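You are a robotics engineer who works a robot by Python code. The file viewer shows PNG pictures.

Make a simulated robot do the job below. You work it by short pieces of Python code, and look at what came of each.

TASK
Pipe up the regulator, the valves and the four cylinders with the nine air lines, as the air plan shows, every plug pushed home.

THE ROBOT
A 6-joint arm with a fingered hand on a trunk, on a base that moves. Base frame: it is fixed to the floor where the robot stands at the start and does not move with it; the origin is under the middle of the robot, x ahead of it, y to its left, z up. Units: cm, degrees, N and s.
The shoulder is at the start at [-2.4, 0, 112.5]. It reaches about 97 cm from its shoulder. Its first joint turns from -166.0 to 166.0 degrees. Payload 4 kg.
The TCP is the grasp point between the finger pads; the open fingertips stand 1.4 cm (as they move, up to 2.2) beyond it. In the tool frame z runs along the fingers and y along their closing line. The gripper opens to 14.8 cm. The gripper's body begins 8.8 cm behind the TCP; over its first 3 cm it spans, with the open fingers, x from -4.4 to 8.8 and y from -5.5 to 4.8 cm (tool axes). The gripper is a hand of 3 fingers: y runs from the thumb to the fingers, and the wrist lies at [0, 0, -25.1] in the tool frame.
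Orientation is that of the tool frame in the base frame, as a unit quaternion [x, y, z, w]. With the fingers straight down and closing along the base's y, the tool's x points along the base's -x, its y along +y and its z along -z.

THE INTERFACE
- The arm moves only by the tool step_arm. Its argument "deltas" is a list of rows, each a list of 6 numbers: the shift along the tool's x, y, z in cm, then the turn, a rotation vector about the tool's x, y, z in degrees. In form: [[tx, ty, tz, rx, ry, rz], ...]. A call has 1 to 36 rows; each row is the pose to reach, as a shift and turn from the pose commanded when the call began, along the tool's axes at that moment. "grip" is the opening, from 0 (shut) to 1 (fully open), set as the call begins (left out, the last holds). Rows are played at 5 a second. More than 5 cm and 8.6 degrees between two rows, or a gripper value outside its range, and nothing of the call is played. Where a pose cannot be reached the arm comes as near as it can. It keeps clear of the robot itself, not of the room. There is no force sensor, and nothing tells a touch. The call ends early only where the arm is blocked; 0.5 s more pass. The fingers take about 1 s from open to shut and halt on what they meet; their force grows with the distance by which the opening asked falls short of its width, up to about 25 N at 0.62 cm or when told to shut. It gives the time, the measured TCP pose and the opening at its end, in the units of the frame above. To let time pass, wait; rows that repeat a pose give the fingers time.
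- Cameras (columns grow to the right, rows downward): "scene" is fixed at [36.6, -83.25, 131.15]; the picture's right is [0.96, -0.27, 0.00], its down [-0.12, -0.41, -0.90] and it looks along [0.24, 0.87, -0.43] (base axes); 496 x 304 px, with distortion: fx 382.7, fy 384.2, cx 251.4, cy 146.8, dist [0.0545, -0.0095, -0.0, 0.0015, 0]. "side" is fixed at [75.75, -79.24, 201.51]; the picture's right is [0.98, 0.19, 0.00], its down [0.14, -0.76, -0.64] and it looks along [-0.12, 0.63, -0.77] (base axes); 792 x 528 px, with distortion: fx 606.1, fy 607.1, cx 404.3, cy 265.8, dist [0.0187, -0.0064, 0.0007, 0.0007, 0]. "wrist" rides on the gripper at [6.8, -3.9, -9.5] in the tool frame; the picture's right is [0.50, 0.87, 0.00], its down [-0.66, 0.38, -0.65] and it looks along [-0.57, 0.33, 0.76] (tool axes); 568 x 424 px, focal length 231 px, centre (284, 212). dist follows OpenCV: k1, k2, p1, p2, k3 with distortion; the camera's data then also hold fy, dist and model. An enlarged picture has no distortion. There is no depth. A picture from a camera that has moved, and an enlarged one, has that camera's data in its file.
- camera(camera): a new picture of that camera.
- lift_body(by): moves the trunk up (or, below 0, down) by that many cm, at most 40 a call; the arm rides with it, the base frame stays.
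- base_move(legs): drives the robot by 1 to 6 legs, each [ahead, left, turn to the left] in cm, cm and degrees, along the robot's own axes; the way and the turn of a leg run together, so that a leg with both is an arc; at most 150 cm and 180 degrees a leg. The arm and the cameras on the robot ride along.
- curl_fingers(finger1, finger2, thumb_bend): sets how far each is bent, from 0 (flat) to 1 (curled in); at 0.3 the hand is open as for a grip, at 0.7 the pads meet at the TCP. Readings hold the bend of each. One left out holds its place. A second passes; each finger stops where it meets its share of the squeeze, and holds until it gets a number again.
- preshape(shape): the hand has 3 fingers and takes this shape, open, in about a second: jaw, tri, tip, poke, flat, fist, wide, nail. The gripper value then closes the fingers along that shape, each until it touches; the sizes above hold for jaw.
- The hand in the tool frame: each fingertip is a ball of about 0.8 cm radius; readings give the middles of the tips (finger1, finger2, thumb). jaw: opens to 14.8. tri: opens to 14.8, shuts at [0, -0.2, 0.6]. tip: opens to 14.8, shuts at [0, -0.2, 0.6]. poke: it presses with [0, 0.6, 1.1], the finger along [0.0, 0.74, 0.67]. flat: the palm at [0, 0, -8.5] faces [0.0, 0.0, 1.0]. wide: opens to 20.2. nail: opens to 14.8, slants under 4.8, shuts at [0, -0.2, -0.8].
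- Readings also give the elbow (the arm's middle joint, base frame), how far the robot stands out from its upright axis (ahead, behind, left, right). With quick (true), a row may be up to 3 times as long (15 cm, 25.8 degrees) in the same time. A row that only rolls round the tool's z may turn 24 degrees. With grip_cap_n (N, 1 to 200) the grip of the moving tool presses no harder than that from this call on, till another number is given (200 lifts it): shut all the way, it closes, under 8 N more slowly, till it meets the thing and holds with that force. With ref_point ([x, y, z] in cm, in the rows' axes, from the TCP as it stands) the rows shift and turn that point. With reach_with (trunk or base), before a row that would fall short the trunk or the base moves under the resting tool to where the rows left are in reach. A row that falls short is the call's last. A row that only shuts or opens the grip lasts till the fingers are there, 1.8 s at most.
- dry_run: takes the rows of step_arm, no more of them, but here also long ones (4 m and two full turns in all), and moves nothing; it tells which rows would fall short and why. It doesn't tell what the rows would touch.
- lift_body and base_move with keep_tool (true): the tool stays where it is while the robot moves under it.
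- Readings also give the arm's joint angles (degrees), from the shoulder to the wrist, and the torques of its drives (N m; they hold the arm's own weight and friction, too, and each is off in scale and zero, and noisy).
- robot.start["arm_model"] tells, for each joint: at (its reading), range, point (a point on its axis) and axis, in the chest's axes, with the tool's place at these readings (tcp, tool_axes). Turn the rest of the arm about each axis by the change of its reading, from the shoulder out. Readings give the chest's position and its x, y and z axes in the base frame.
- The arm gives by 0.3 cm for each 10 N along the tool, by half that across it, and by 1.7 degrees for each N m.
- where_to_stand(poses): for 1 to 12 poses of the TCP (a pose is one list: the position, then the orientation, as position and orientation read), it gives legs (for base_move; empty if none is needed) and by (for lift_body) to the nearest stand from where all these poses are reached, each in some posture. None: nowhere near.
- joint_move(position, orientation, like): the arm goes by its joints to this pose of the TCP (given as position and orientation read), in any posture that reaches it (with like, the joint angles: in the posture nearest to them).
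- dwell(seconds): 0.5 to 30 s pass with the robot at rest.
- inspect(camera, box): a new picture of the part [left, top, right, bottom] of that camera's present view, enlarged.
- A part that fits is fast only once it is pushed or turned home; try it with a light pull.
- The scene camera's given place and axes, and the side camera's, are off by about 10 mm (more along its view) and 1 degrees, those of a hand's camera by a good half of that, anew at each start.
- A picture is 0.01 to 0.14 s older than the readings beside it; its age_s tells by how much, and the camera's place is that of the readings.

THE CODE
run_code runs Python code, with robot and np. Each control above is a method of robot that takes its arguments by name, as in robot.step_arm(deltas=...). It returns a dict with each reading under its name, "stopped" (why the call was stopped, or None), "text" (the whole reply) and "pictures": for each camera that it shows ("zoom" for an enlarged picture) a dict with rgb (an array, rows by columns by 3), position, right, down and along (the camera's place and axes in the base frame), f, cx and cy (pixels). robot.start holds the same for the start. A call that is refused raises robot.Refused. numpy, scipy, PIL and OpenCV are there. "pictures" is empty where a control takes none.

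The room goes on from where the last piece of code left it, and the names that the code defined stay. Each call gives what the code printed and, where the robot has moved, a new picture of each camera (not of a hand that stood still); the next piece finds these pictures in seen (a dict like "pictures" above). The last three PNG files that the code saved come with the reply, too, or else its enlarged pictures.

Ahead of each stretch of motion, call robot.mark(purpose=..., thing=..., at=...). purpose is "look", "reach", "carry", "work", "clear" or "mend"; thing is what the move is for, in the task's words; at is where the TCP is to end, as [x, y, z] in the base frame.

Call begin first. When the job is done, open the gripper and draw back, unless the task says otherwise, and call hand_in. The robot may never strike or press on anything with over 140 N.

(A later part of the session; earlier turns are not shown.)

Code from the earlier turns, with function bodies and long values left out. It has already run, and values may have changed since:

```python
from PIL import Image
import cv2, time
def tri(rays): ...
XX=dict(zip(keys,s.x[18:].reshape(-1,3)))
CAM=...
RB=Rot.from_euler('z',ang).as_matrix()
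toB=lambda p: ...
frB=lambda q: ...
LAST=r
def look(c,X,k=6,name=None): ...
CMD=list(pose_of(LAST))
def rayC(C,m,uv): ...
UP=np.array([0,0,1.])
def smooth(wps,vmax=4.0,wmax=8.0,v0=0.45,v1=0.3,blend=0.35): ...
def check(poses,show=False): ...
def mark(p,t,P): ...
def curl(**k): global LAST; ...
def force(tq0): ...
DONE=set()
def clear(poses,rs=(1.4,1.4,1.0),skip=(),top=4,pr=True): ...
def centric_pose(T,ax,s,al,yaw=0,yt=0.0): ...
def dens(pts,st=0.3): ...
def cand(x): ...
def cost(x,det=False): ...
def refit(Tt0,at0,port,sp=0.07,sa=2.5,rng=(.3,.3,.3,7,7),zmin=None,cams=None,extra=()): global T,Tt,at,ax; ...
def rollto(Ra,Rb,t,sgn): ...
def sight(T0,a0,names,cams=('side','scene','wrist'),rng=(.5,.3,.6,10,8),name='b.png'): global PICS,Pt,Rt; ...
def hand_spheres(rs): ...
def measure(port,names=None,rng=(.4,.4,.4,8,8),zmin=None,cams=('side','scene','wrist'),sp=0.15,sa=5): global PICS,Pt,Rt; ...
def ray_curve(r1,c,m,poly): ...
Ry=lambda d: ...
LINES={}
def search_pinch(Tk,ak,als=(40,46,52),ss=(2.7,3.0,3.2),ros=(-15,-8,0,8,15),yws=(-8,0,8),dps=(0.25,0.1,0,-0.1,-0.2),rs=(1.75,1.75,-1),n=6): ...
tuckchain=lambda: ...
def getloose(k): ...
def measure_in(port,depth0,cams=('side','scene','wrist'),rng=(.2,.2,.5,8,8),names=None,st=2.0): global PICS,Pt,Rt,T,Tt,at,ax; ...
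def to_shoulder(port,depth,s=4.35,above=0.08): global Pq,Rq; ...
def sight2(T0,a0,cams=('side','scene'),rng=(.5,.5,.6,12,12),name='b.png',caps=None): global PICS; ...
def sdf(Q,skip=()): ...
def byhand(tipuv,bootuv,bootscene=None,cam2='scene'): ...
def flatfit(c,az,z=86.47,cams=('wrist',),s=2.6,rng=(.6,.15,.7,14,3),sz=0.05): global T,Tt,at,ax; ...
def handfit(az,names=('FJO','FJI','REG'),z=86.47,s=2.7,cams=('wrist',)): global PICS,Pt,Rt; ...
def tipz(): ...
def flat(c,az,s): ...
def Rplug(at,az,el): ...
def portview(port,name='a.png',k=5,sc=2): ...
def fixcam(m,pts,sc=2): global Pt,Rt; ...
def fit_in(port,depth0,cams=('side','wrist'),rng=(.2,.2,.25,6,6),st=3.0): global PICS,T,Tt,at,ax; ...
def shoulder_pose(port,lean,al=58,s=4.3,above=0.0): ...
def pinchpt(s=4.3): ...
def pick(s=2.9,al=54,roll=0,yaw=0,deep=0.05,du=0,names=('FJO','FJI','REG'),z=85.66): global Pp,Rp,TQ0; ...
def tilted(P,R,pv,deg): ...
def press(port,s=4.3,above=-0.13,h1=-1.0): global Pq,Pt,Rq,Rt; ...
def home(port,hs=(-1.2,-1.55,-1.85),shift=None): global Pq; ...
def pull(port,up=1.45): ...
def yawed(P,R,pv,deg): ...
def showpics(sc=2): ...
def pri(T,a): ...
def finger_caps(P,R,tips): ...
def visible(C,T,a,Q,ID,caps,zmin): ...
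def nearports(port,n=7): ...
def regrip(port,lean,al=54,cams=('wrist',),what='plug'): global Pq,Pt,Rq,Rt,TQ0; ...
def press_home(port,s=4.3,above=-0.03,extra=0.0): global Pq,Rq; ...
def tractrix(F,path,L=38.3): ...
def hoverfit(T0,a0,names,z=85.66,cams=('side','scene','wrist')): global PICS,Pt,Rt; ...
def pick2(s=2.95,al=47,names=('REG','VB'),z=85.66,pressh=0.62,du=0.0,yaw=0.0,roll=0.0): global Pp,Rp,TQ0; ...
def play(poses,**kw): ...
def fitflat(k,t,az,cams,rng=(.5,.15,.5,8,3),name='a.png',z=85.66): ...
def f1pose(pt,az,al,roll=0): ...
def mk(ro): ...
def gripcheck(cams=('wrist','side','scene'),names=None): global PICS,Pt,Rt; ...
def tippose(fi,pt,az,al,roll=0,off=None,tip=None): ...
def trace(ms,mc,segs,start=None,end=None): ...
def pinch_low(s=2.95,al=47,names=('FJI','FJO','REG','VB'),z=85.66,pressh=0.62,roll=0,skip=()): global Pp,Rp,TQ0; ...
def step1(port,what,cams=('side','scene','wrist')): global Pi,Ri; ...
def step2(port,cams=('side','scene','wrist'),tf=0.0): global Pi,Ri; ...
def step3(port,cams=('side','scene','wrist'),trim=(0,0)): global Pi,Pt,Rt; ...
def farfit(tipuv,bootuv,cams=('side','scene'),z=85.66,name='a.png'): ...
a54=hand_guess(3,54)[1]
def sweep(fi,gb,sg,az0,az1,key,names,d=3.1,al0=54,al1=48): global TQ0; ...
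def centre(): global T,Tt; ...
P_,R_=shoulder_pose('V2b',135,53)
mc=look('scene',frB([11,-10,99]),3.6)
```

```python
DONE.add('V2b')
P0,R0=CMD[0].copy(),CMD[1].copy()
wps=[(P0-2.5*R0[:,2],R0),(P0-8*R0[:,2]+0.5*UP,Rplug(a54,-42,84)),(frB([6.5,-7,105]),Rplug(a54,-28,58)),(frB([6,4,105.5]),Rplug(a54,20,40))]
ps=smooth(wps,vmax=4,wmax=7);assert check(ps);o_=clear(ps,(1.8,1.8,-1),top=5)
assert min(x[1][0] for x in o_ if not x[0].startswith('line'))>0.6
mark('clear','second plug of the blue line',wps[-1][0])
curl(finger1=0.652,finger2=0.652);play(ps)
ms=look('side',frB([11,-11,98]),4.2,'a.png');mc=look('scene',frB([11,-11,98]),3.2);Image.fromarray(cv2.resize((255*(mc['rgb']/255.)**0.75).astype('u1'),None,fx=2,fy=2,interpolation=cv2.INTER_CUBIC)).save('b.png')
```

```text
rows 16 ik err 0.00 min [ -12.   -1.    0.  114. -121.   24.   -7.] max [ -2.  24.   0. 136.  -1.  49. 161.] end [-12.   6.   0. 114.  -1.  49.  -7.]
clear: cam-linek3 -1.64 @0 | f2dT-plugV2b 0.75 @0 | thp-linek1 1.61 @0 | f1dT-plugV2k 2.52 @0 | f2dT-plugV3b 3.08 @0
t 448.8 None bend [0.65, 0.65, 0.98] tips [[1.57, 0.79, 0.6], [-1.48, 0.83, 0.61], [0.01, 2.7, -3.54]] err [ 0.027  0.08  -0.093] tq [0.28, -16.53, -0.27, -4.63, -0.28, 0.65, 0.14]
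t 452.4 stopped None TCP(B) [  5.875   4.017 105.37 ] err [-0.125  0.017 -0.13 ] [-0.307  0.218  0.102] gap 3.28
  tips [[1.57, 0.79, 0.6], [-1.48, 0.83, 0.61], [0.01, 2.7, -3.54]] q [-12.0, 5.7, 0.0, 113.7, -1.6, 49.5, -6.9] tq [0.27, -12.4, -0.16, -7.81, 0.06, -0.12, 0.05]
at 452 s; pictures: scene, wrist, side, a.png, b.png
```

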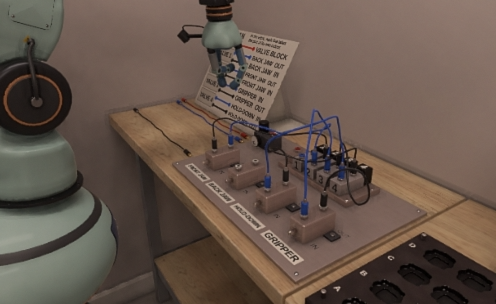

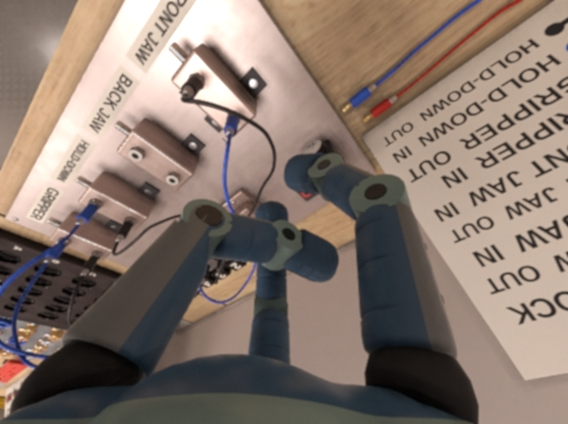

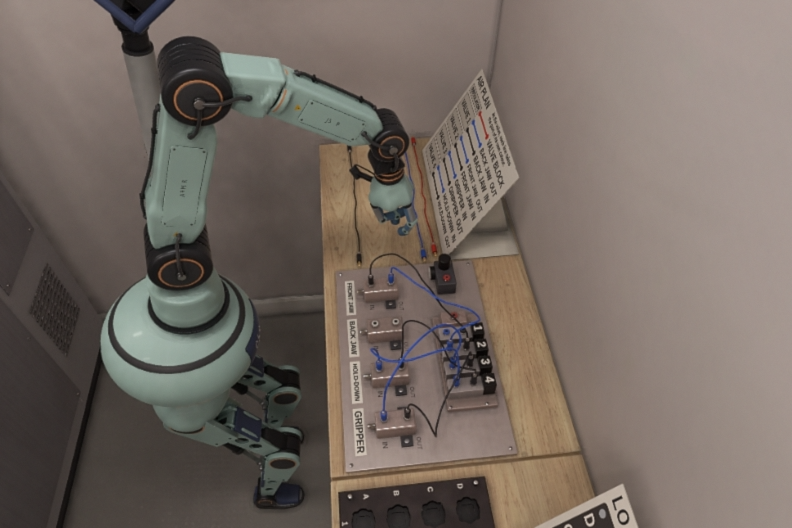

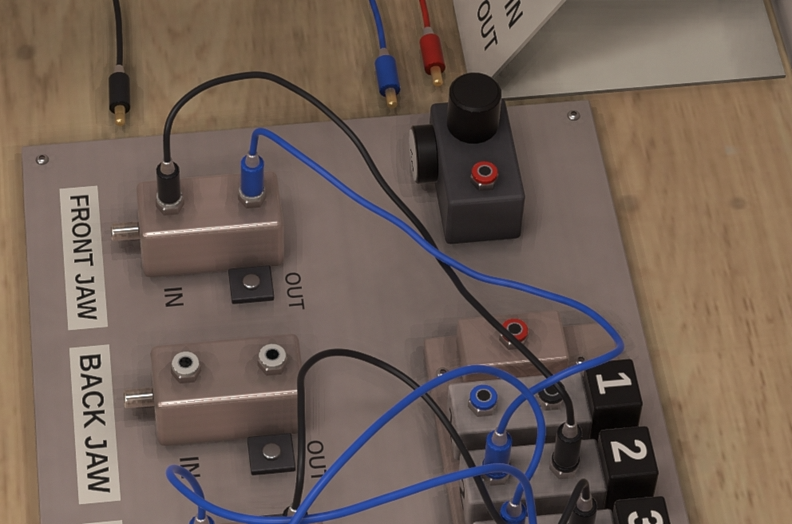

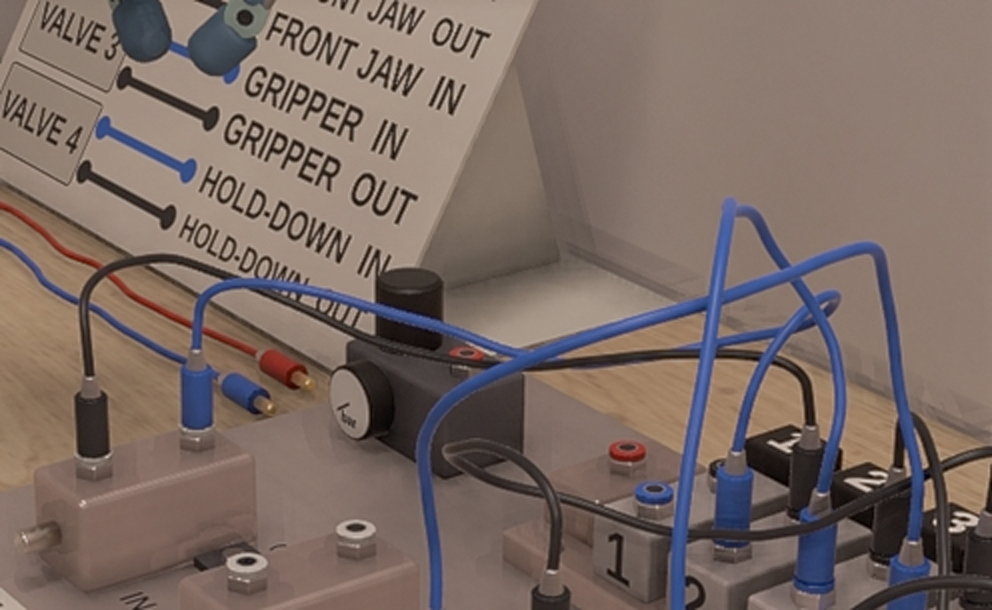

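```python
o=trace(ms,mc,[([(172,115),(205,83),(255,74),(310,98),(355,143),(390,195),(440,257),(490,320),(530,358),(560,390)],[(90,380),(84,310),(95,280),(130,261),(170,258),(220,275),(280,300),(340,330),(400,350),(470,363),(540,366),(600,360),(680,353),(750,355),(795,368),(808,400)])])
LINES['k3']=dens([toB(XX['FJI']+3.2*UP)]+o+[toB(XX['V2k']+3.2*UP)]);print(len(LINES['k3'])*.3)
o=trace(ms,mc,[([(290,147),(340,188),(395,220),(440,256),(480,277),(540,295),(590,320)],[(205,300),(240,284),(300,288),(370,305),(440,328),(520,355),(580,365),(640,360),(700,345),(760,333),(815,320),(836,300)]),([(600,358),(560,377),(530,393),(507,415)],[(836,297),(815,305),(785,335),(760,375),(745,415),(737,455)])])
LINES['b3']=dens([toB(XX['FJO']+3.2*UP),[4.9,-0.2,96]]+o[:7]+[toB(tri([rayC(CAM['side'],ms,(620,343)),rayC(CAM['scene'],mc,np.array([836,300])/2)]))]+o[7:]+[toB(XX['V2b']+3.2*UP)]);print(len(LINES['b3'])*.3)
print(LINES['b3'][::7].round(1).tolist())
```

```text
(172, 115) [ 0.4  0.4 97.3] 0.0
(205, 83) [ 2.5  5.1 94.1] 0.1
(255, 74) [ 5.2  3.4 96.6] 0.4
(310, 98) [ 8.1  2.5 95.2] 0.4
(355, 143) [10.3  0.1 93.9] 0.2
(390, 195) [11.8 -3.3 93.4] 0.4
(440, 257) [13.9 -7.9 93.7] 0.4
(490, 320) [ 15.6 -13.6  95.7] 0.2
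(530, 358) [ 17.1 -16.6  96.5] 0.3
(560, 390) [ 18.2 -18.6  96.4] 0.4
43.8
(290, 147) [ 6.5 -2.2 97. ] 0.3
(340, 188) [ 8.9 -5.  96.6] 0.2
(395, 220) [11.6 -6.5 95.4] 0.4
(440, 256) [13.8 -8.4 94.4] 0.4
(480, 277) [15.8 -9.6 93.9] 0.3
(540, 295) [ 18.7 -11.3  94.2] 0.3
(590, 320) [ 20.7 -14.   95.5] 0.1
(600, 358) [ 20.1 -18.3  98.4] 0.2
(560, 377) [ 17.9 -19.3  98.7] 0.1
(530, 393) [ 16.8 -18.4  96. ] 0.0
(507, 415) [ 15.5 -19.3  95.7] 0.1
39.0
[[4.6, 0.0, 94.0], [4.9, -0.2, 96.1], [6.1, -1.7, 96.9], [7.4, -3.5, 97.0], [8.9, -5.0, 96.6], [10.6, -5.9, 95.9], [12.2, -7.0, 95.1], [13.7, -8.3, 94.5], [15.4, -9.4, 94.0], [17.3, -10.4, 93.9], [19.0, -11.5, 94.3], [20.2, -13.1, 95.0], [21.2, -14.9, 96.1], [21.7, -16.6, 97.3], [20.7, -17.9, 98.2], [18.7, -19.1, 98.9], [17.5, -19.0, 97.8], [16.7, -18.5, 96.0], [15.2, -19.6, 95.4]]
at 452 s; pictures: none, as the robot has not moved
```

```python
LINES['k3']=dens([toB(XX['FJI']+3.2*UP),[0.4,0.4,97.0],[2.4,2.6,97.6],[5.2,3.4,96.6],[8.1,2.5,95.2],[10.3,0.1,93.9],[11.8,-3.3,93.4],[13.9,-7.9,93.7],[15.6,-13.6,95.7],[17.1,-16.6,96.5],[18.2,-18.6,96.4],toB(XX['V2k']+3.2*UP)]);print(len(LINES['k3'])*.3)
def cage(pt,az,el=36): R=Rplug(a54,az,el);return frB(pt)-R@[0,0.4,0.5],R
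wpsA=[cage([10,-2.5,103],-20,38),cage([13.7,-8,97],-48),cage([13.9,-8.2,94],-50),cage([13.9,-8.2,92.0],-50)]
ps=smooth(wpsA,vmax=3.5);print(check(ps));clear(ps,(2.6,2.6,-1),top=6)
wpsB=[cage([13.4,-8.6,95.5],-50),cage([11,-12,99.5],-46,40),cage([8.2,-15,101.3],-42,44)]
clear(wpsB,(1.0,1.0,-1),top=6,skip=('linek3','lineb3'));print(check(ps+wpsB))
c=np.array([8.2,-15,102.5])
for a,b in (('FJI','V2k'),('FJO','V2b')): print(np.linalg.norm(c-toB(XX[a]+3.2*UP))+np.linalg.norm(c-toB(XX[b]+3.2*UP)))
```

```text
39.3
rows 12 ik err 0.00 min [-11.   6.   0. 102.  -2.  42.  -4.] max [  4.  28.   0. 113.   1.  50.  46.] end [  4.  28.   0. 103.   1.  42.  46.]
True
clear: thm-lineb3 -0.14 @11 | thd-linek3 0.36 @11 | f2d-linek1 1.64 @11 | f1dT-VBb 2.03 @11 | f1dT-portVB 2.40 @11 | f2d-V1 2.68 @11
clear: f2d-linek1 4.17 @0 | f2m-lineb1 4.98 @2 | f1dT-VBb 5.37 @0 | f1dT-portVB 5.45 @0 | f2dT-V1 5.96 @0 | f2d-portV1b 6.33 @0
rows 15 ik err 0.00 min [-11.   6.   0. 102.  -4.  41.  -4.] max [ 11.  28.   0. 115.   1.  50.  46.] end [ 11.  10.   0. 115.  -4.  41.  35.]
True
33.29540638502132
29.344869718323377
at 452 s; pictures: none, as the robot has not moved
```

```python
PICS={c:robot.camera(camera=c)['pictures'][c] for c in ('side','scene','wrist')}
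from PIL import Image
Image.fromarray(PICS['side']['rgb']).resize((1584,1056),Image.LANCZOS).save('a.png')
Image.fromarray(PICS['scene']['rgb']).resize((1488,912),Image.LANCZOS).save('b.png')
Image.fromarray(PICS['wrist']['rgb']).resize((1136,848),Image.LANCZOS).save('c.png')
```

```text
at 452 s; pictures: a.png, b.png, c.png
```

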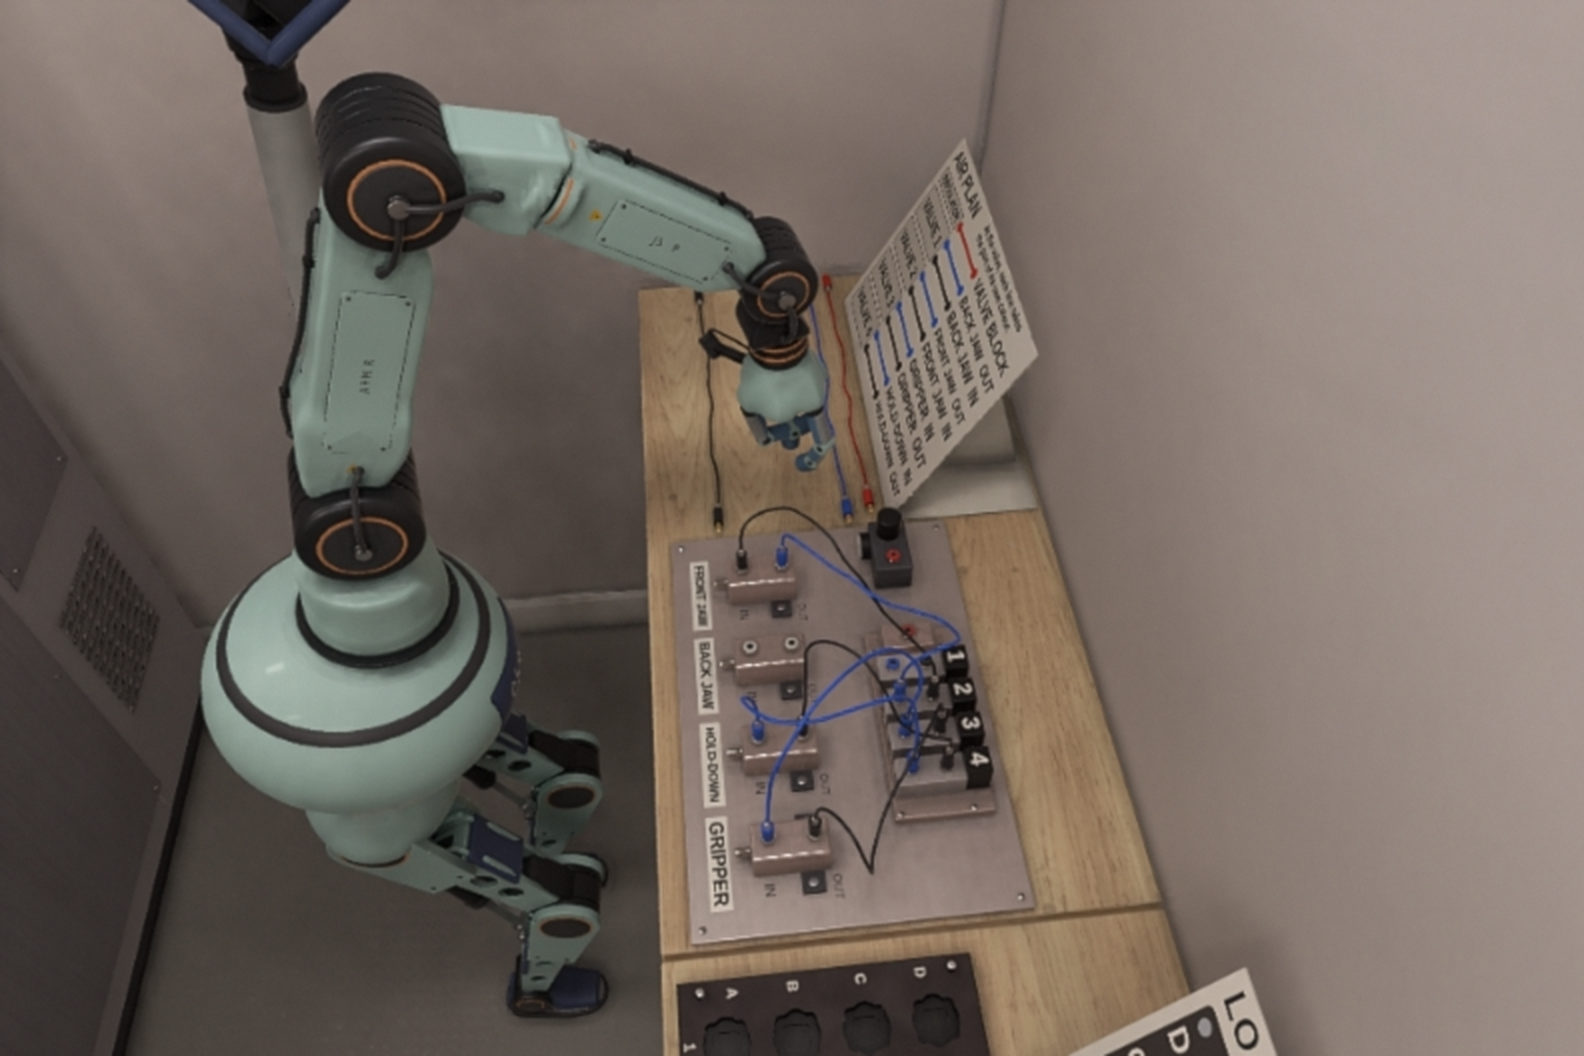

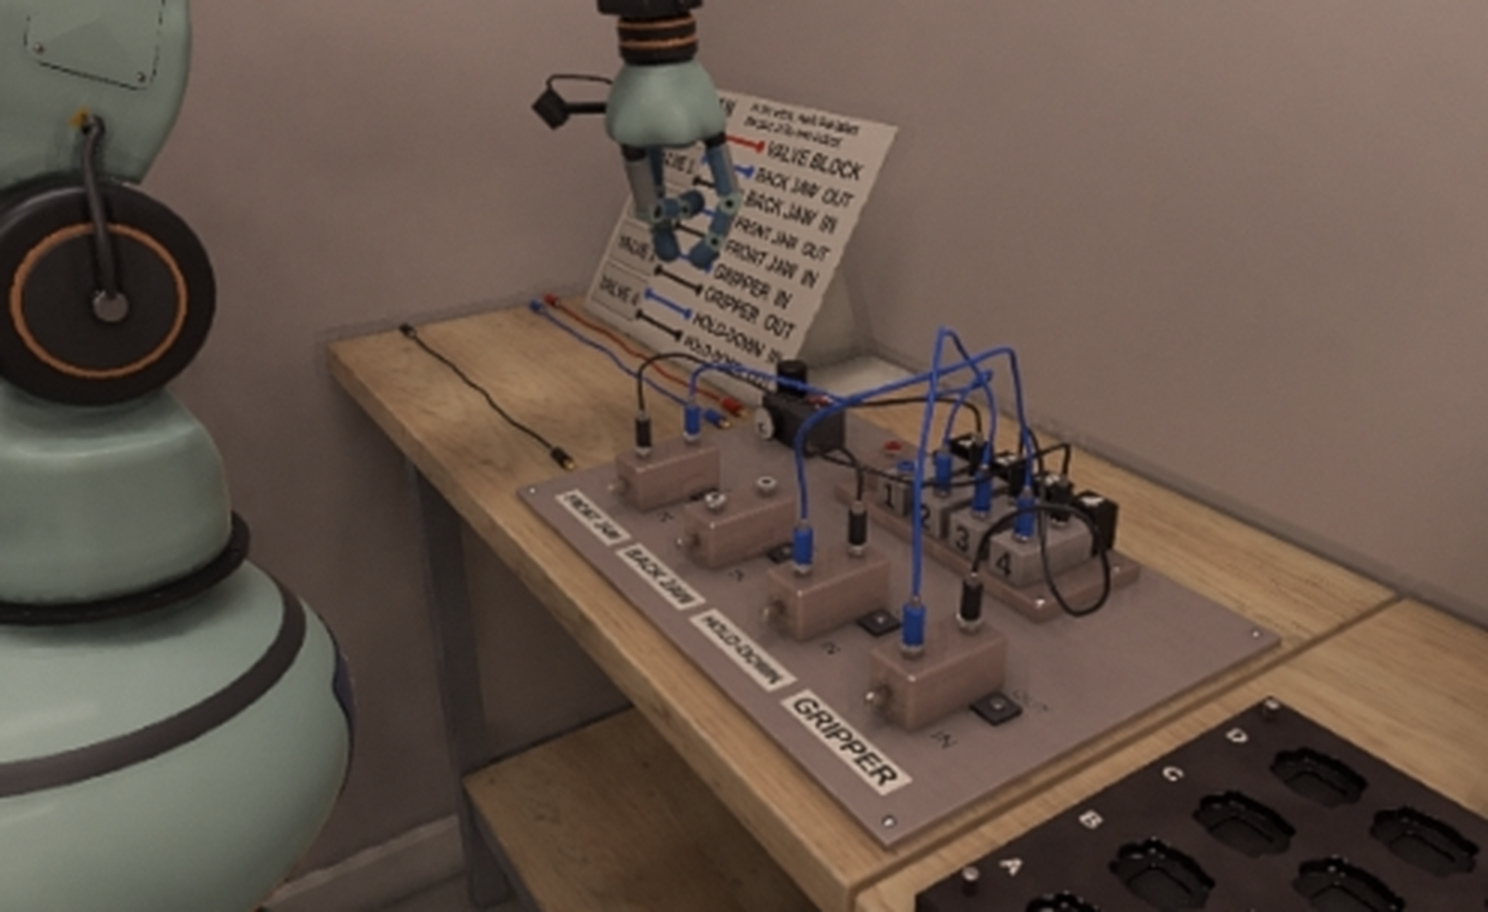

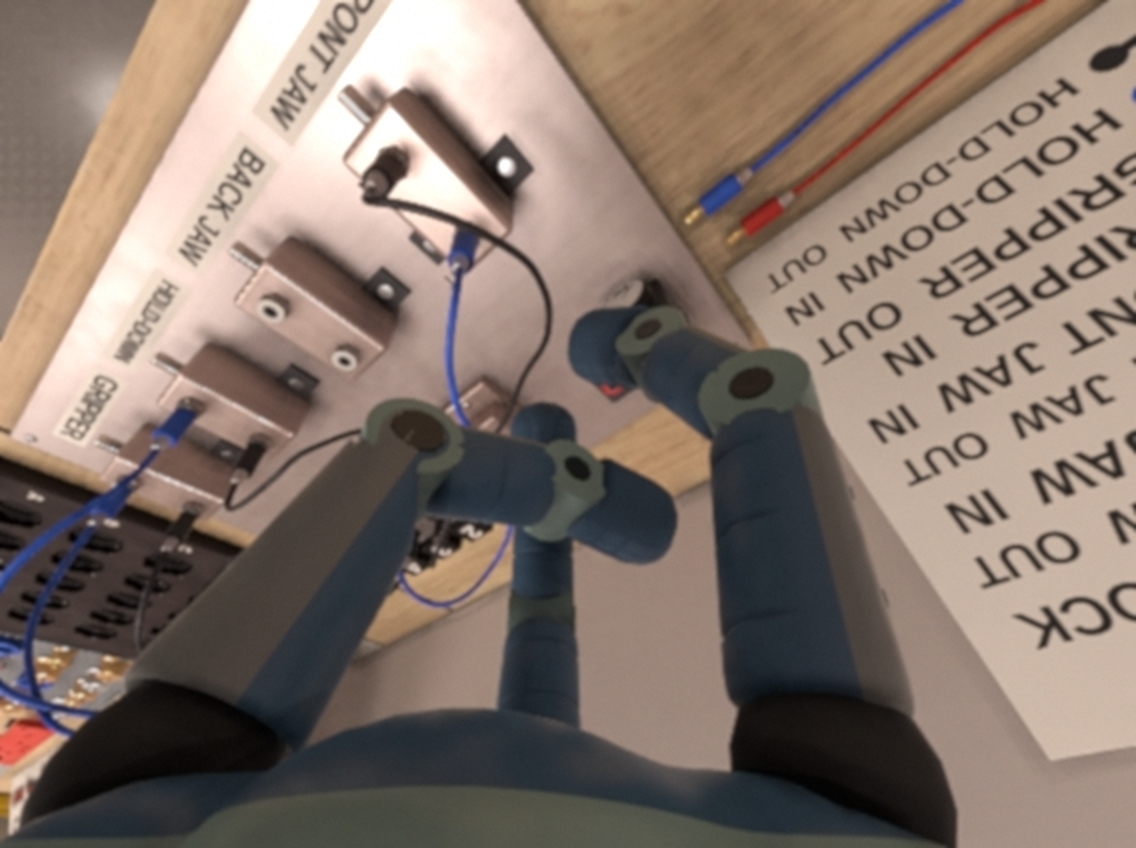

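```python
X=frB([14,-9,93])
ms=look('side',X,4);mc=look('scene',X,3)
for m,n in((ms,'a.png'),(mc,'b.png')):
    Image.fromarray(cv2.resize((255*(m['rgb']/255.)**0.8).astype('u1'),None,fx=2,fy=2,interpolation=cv2.INTER_CUBIC)).save(n)
print({k:toB(v).round(2) for k,v in XX.items()})
```

```text
{'BJI': array([  0.  , -11.19,  90.83]), 'BJO': array([  4.6 , -11.19,  90.83]), 'FJI': array([ 0.  ,  0.  , 90.83]), 'FJO': array([ 4.6 ,  0.  , 90.83]), 'GRI': array([  0.  , -33.59,  90.84]), 'GRO': array([  4.6 , -33.59,  90.83]), 'HDI': array([  0.  , -22.4 ,  90.83]), 'HDO': array([  4.6 , -22.39,  90.83]), 'REG': array([17.7 , -0.11, 90.73]), 'S1': array([-7.11,  7.26, 85.92]), 'S2': array([23.89,  6.92, 86.17]), 'S3': array([ -7.48, -40.52,  86.18]), 'S4': array([ 24.03, -40.51,  86.18]), 'S5': array([ 13.43, -11.28,  87.51]), 'V1b': array([ 15.3 , -15.  ,  90.93]), 'V1k': array([ 18.9 , -15.  ,  90.93]), 'V2b': array([ 15.3 , -19.2 ,  90.93]), 'V2k': array([ 18.9 , -19.2 ,  90.93]), 'V3b': array([ 15.3 , -23.4 ,  90.93]), 'V3k': array([ 18.9 , -23.4 ,  90.93]), 'V4b': array([ 15.3 , -27.6 ,  90.93]), 'V4k': array([ 18.9 , -27.6 ,  90.93]), 'VB': array([ 17.7 , -10.6 ,  90.33]), 'L1': array([-6.16,  4.97, 85.8 ]), 'L2': array([-3.99,  5.02, 85.8 ]), 'L3': array([-6.15, -4.99, 85.85]), 'L4': array([-4.  , -4.99, 85.89]), 'L5': array([-6.18, -6.17, 85.8 ]), 'L6': array([-3.98, -6.2 , 85.83])}
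at 452 s; pictures: a.png, b.png
```

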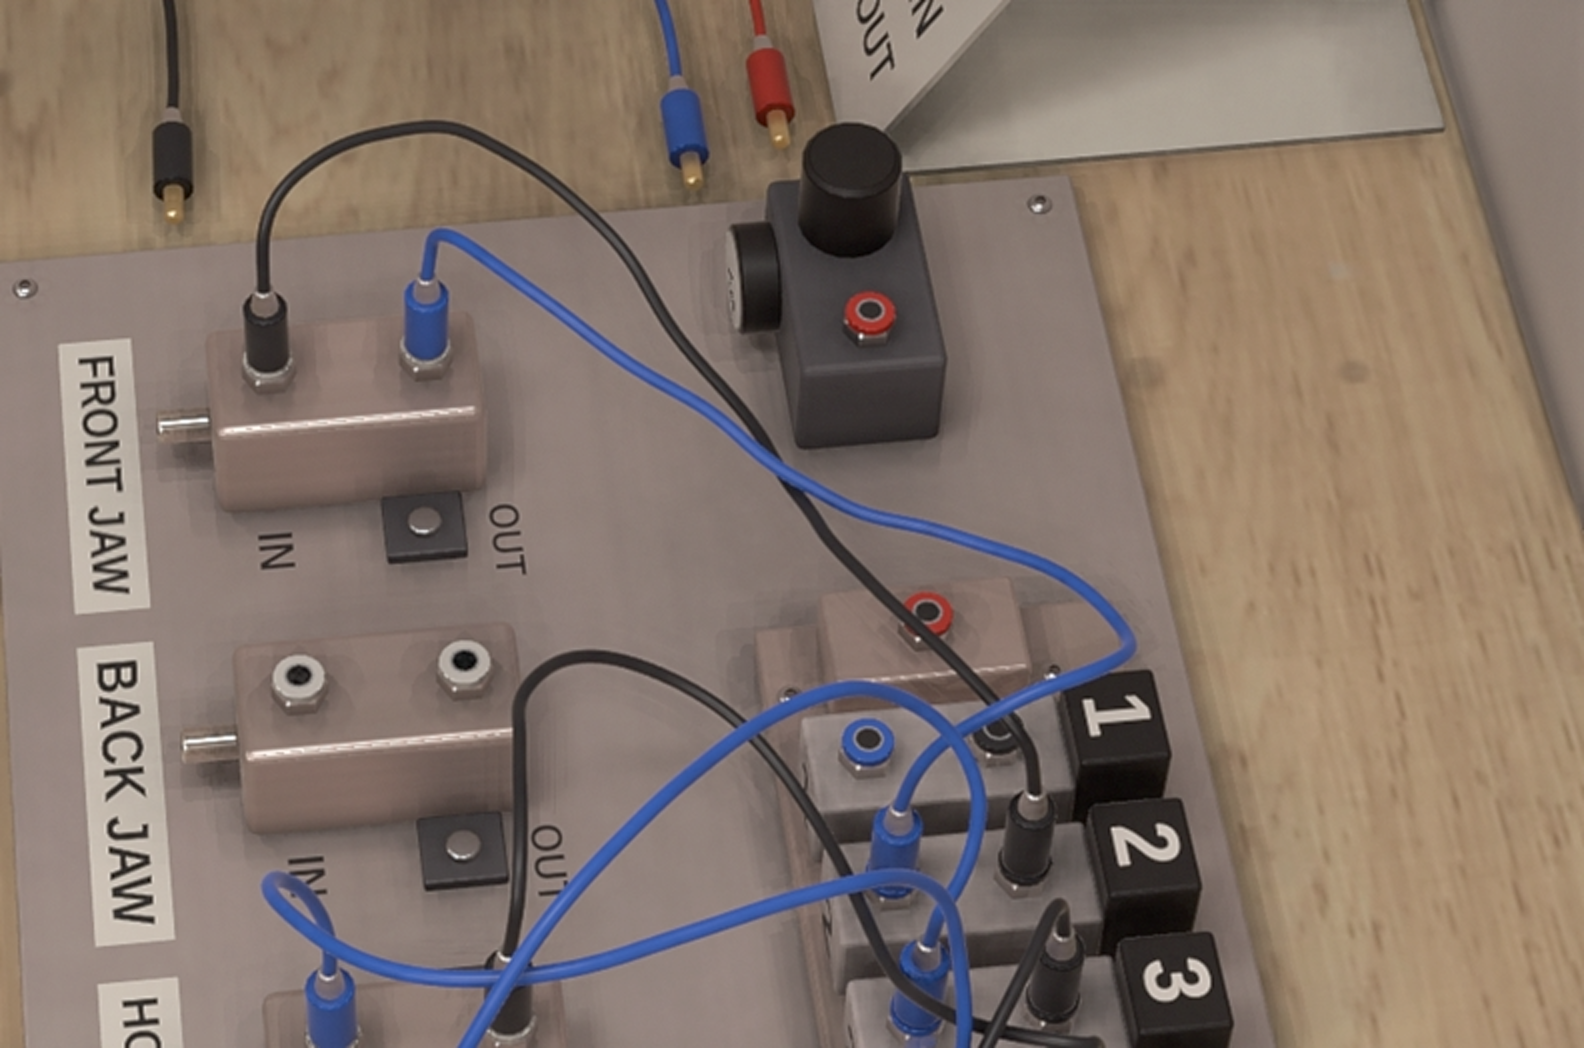

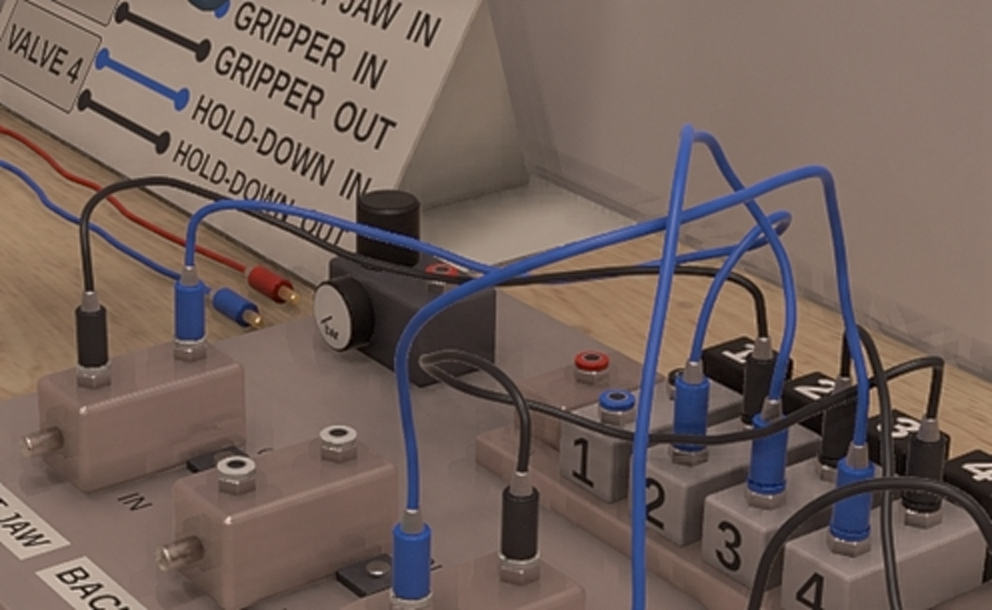

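```python
ps=smooth(wpsA,vmax=3.5);assert check(ps);o=clear(ps,(2.6,2.6,-1),top=5)
mark('reach','front jaw lines (lift them off the free valve ports)',wpsA[-1][0])
curl(finger1=0.61,finger2=0.61)
play(ps);TQ0=list(LAST['joint torques'])
X=frB([14,-8.2,93.5])
PICS={'side':look('side',X,4),'scene':look('scene',X,3),'wrist':robot.camera(camera='wrist')['pictures']['wrist']}
showpics()
```

```text
rows 12 ik err 0.00 min [-11.   6.   0. 102.  -2.  42.  -4.] max [  4.  28.   0. 113.   1.  50.  46.] end [  4.  28.   0. 103.   1.  42.  46.]
clear: thm-lineb3 -0.14 @11 | thd-linek3 0.36 @11 | f2d-linek1 1.64 @11 | f1dT-VBb 2.03 @11 | f1dT-portVB 2.40 @11
t 453.3 None bend [0.61, 0.61, 0.99] tips [[2.06, 1.19, 0.62], [-2.16, 1.19, 0.58], [0.01, 2.7, -3.54]] err [-0.14   0.001 -0.14 ] tq [-0.18, -12.72, -0.14, -7.73, -0.07, -0.2, 0.16]
t 456.1 stopped None TCP(B) [13.495 -7.957 92.2  ] err [-0.148 -0.064 -0.3  ] [-0.069  0.337  0.113] gap 3.35
  tips [[2.06, 1.19, 0.62], [-2.16, 1.19, 0.58], [0.01, 2.7, -3.54]] q [3.6, 28.2, 0.0, 102.7, 0.5, 41.8, 46.1] tq [0.33, -19.34, 0.0, -6.56, -0.06, -0.21, 0.07]
at 456 s; pictures: scene, wrist, side, a.png, b.png, c.png
```

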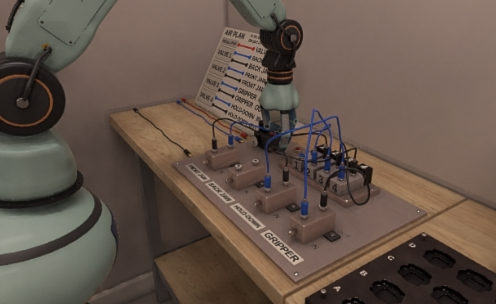

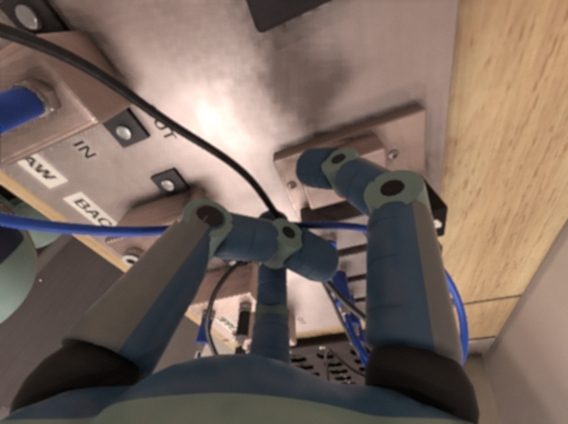

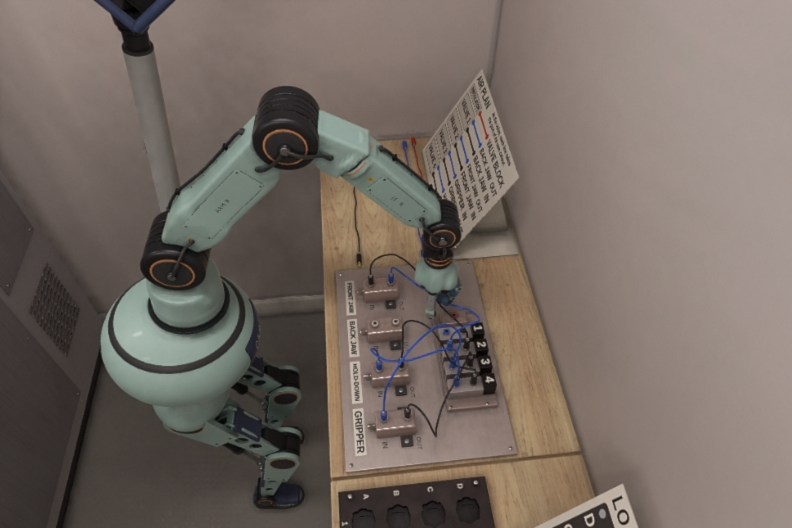

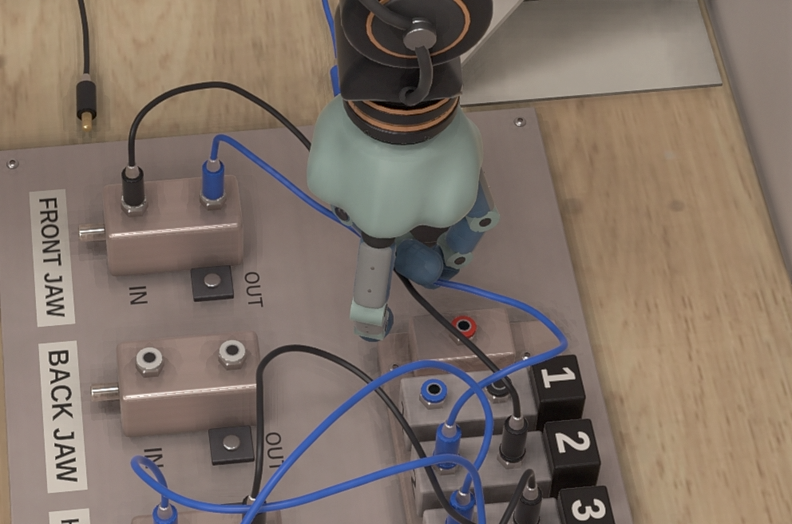

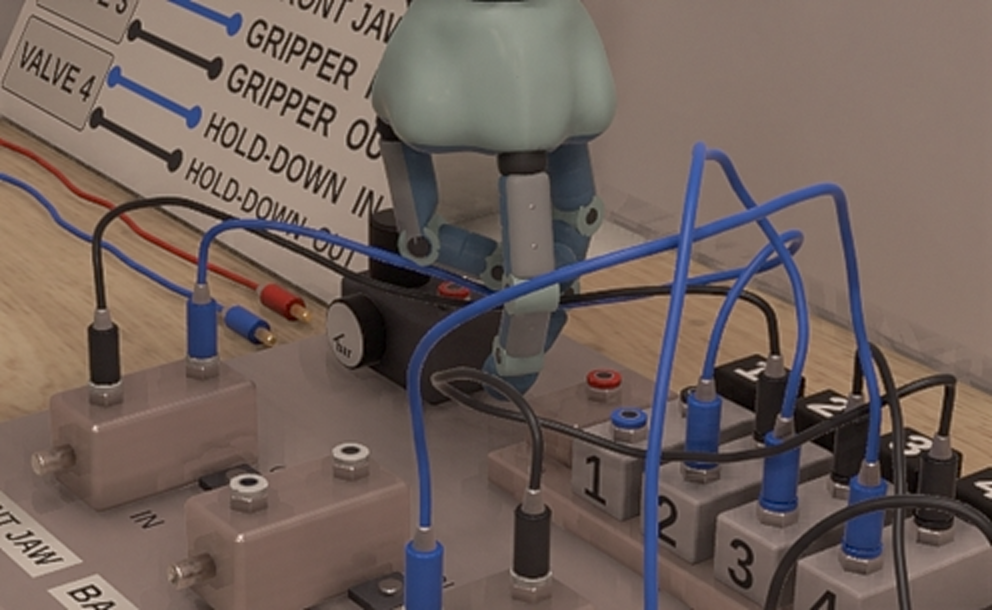

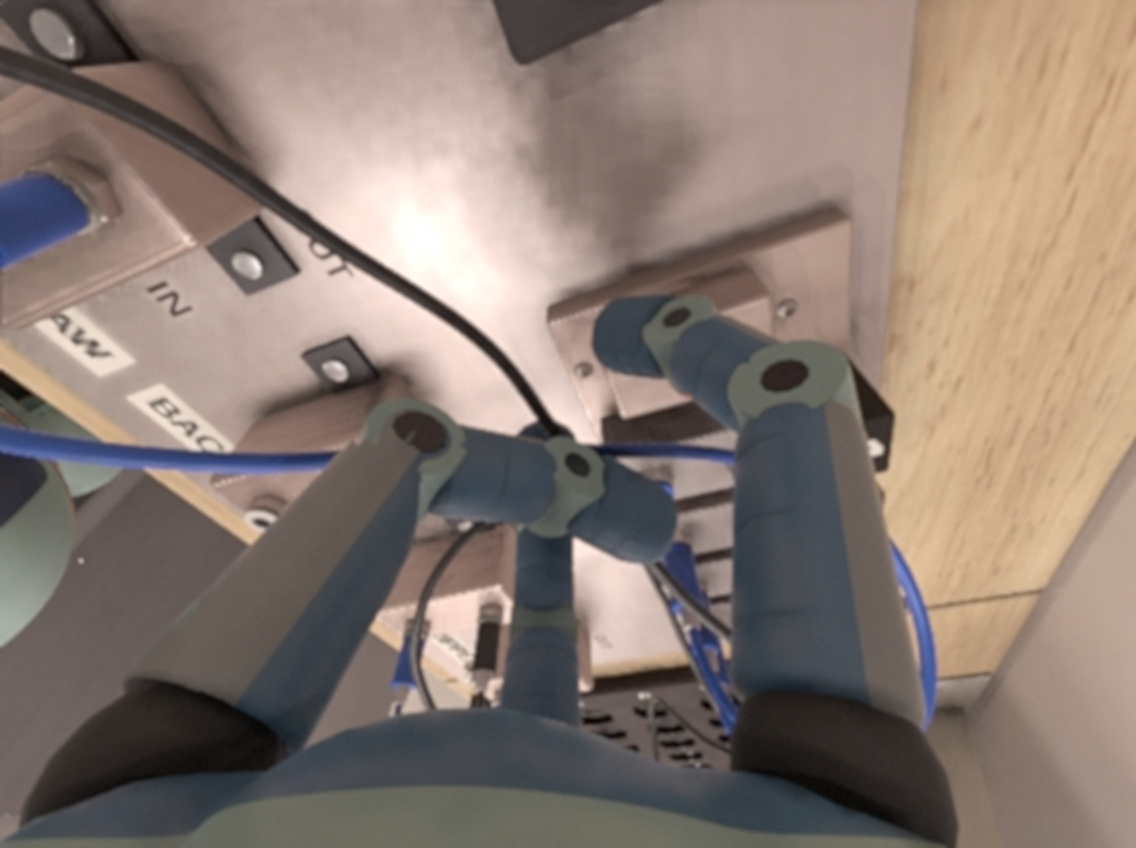

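```python
ps=smooth(wpsB,vmax=2.0);assert check(ps);o=clear(ps,(1.0,1.0,-1),top=5,skip=('linek3','lineb3'))
mark('carry','front jaw lines (lift them off the free valve ports)',wpsB[-1][0])
curl(finger1=0.71,finger2=0.71)
play(ps);print('F',force(TQ0))
X=frB([11,-11,97])
PICS={'side':look('side',X,3.5),'scene':look('scene',X,2.6),'wrist':robot.camera(camera='wrist')['pictures']['wrist']}
showpics()
```

```text
rows 9 ik err 0.00 min [  4.  10.   0. 103.  -4.  41.  35.] max [ 11.  27.   0. 115.   1.  45.  46.] end [ 11.  10.   0. 115.  -4.  41.  35.]
clear: f1dT-VBb 2.87 @0 | f2m-linek1 3.09 @0 | f1dT-portVB 3.55 @0 | f2d-V1 4.19 @0 | f2d-portV1b 4.75 @0
t 457.3 None bend [0.7, 0.7, 1.0] tips [[0.66, 0.32, 0.63], [-0.7, 0.39, 0.53], [0.0, 2.75, -3.69]] err [-0.155 -0.051 -0.28 ] tq [0.56, -18.94, -0.44, -6.77, -0.05, -0.16, 0.09]
t 459.6 stopped None TCP(B) [  7.85  -14.784 101.55 ] err [-0.004 -0.096 -0.189] [ 0.101  0.441 -0.072] gap 3.45
  tips [[0.66, 0.32, 0.63], [-0.7, 0.39, 0.53], [0.01, 2.55, -3.83]] q [10.8, 10.3, 0.0, 114.7, -4.2, 41.2, 34.7] tq [0.45, -13.7, -0.14, -7.31, -0.19, -0.09, 0.12]
F [-0.767  1.163  4.255]
at 460 s; pictures: scene, wrist, side, a.png, b.png, c.png
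```

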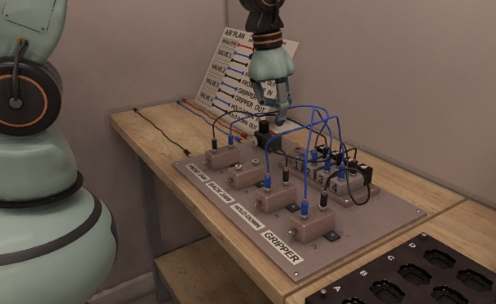

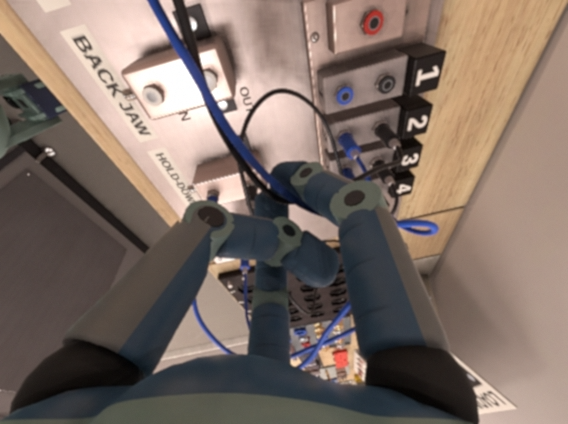

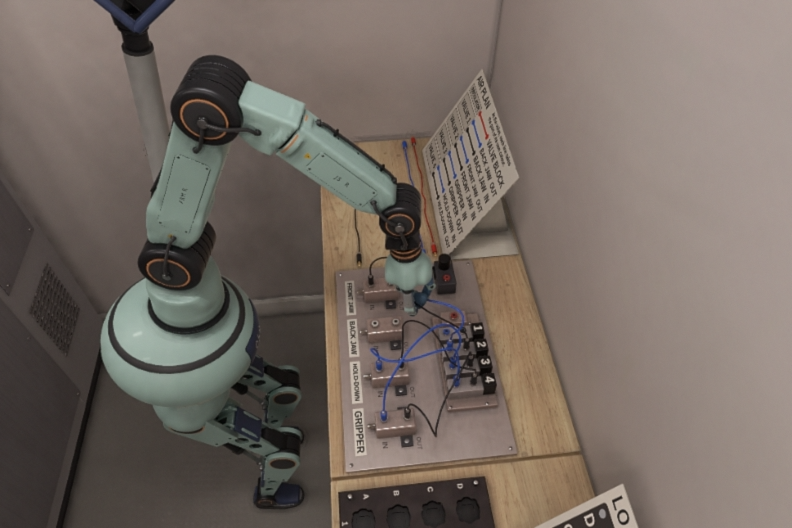

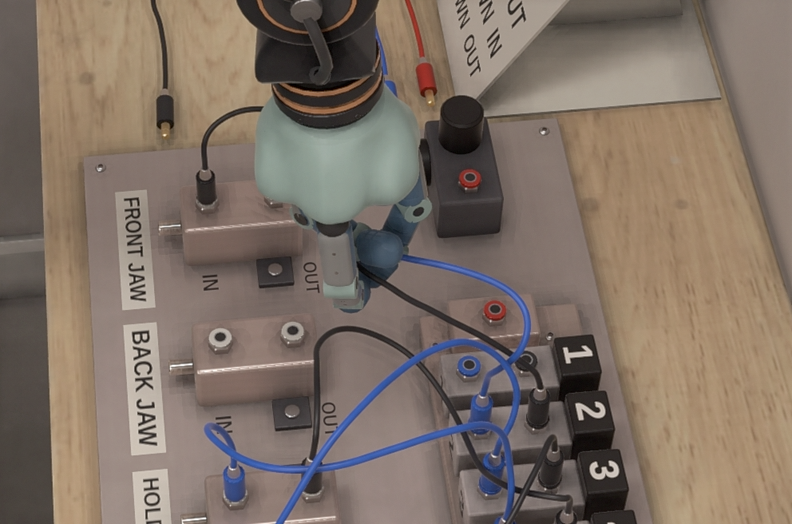

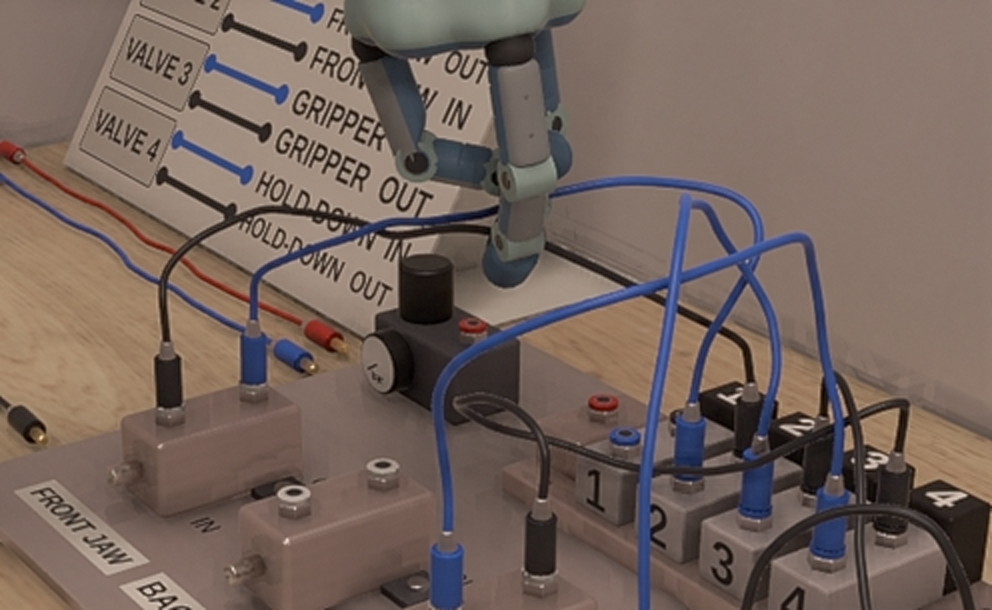

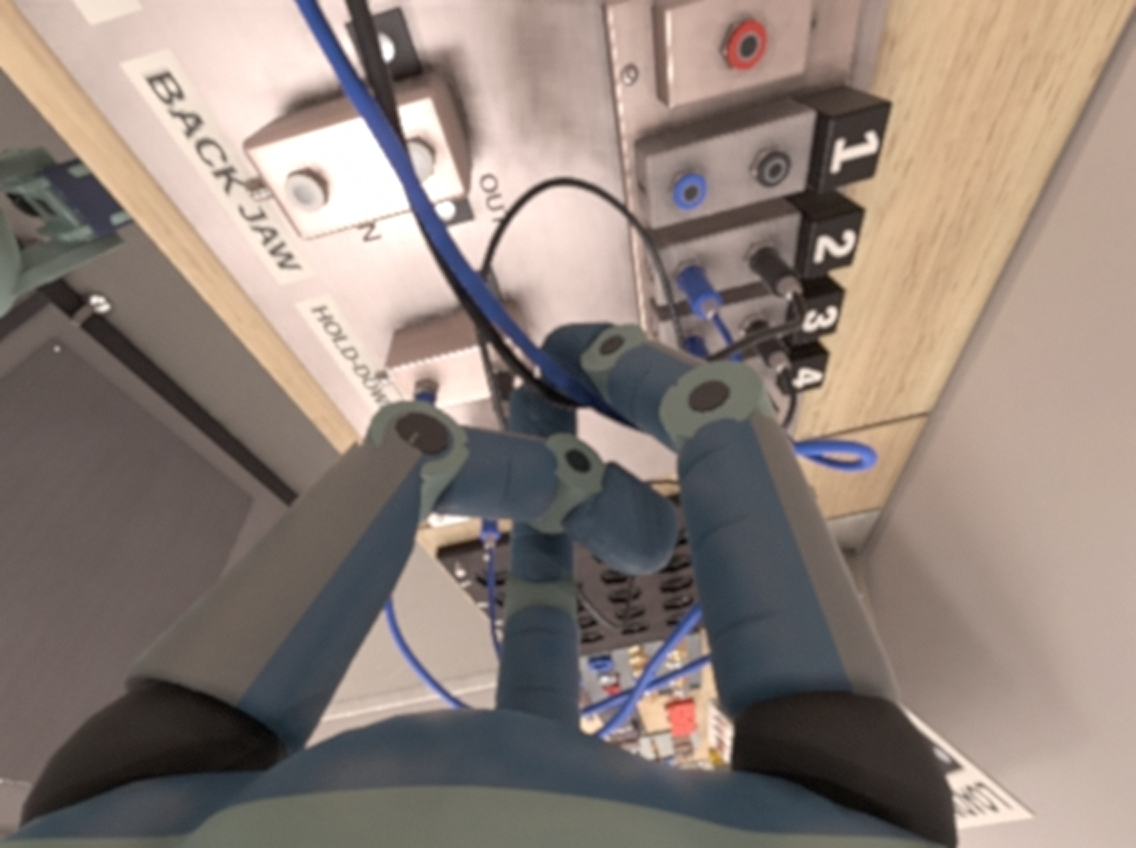

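```python
R0=CMD[1].copy();P1=CMD[0]+RB@[0.3,-2.2,0.0]
ps=smooth([(P1,R0)],vmax=1.2);assert check(ps);clear(ps,(2.6,2.6,-1),top=3,skip=('linek3','lineb3'))
play(ps)
P2=P1+RB@[1.2,1.4,1.2];P3=P1+RB@[2.0,3.5,6.5]
mark('clear','front jaw lines',P3)
curl(finger1=0.59,finger2=0.62)
ps=smooth([(P2,R0),(P3,R0)],vmax=2.0);assert check(ps);play(ps)
X=frB([11,-11,97])
ms=look('side',X,4);mc=look('scene',X,3)
PICS={'wrist':robot.camera(camera='wrist')['pictures']['wrist']};showpics()
for m,n in((ms,'a.png'),(mc,'b.png')):
    Image.fromarray(cv2.resize((255*(m['rgb']/255.)**0.8).astype('u1'),None,fx=2,fy=2,interpolation=cv2.INTER_CUBIC)).save(n)
```

```text
rows 4 ik err 0.00 min [ 11.  10.   0. 114.  -4.  41.  31.] max [ 14.  11.   0. 115.  -3.  41.  34.] end [ 14.  11.   0. 114.  -3.  41.  31.]
clear: f2m-lineb1 2.53 @3 | f2dT-linek1 4.20 @0 | f2dT-plugHDO 6.64 @3
t 460.9 stopped None TCP(B) [  8.111 -16.767 101.66 ] err [-0.043  0.121 -0.079] [ 0.101  0.441 -0.072] gap 3.44
  tips [[0.66, 0.32, 0.63], [-0.7, 0.39, 0.53], [-0.01, 2.77, -3.66]] q [13.7, 11.2, 0.0, 113.3, -3.1, 41.6, 31.0] tq [0.8, -14.74, -0.21, -7.44, -0.28, -0.32, 0.14]
t 462.0 None bend [0.59, 0.62, 0.98] tips [[2.41, 1.42, 0.64], [-2.01, 1.04, 0.53], [0.0, 2.68, -3.65]] err [-0.05   0.134 -0.079] tq [0.98, -14.39, -0.1, -7.39, -0.18, -0.31, 0.07]
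rows 6 ik err 0.00 min [  9.   8.   0. 106.  -4.  42.  32.] max [ 13.  11.   0. 112.  -3.  52.  36.] end [  9.   8.   0. 106.  -4.  52.  36.]
t 463.7 stopped None TCP(B) [  9.982 -13.283 108.06 ] err [-0.171  0.106 -0.179] [ 0.101  0.441 -0.072] gap 3.5
  tips [[2.46, 1.39, 0.52], [-2.01, 1.04, 0.53], [-0.01, 2.67, -3.54]] q [8.5, 7.8, 0.0, 105.9, -4.2, 52.7, 36.2] tq [0.39, -13.54, -0.2, -8.61, -0.19, -0.24, 0.13]
at 464 s; pictures: scene, wrist, side, c.png, a.png, b.png
```

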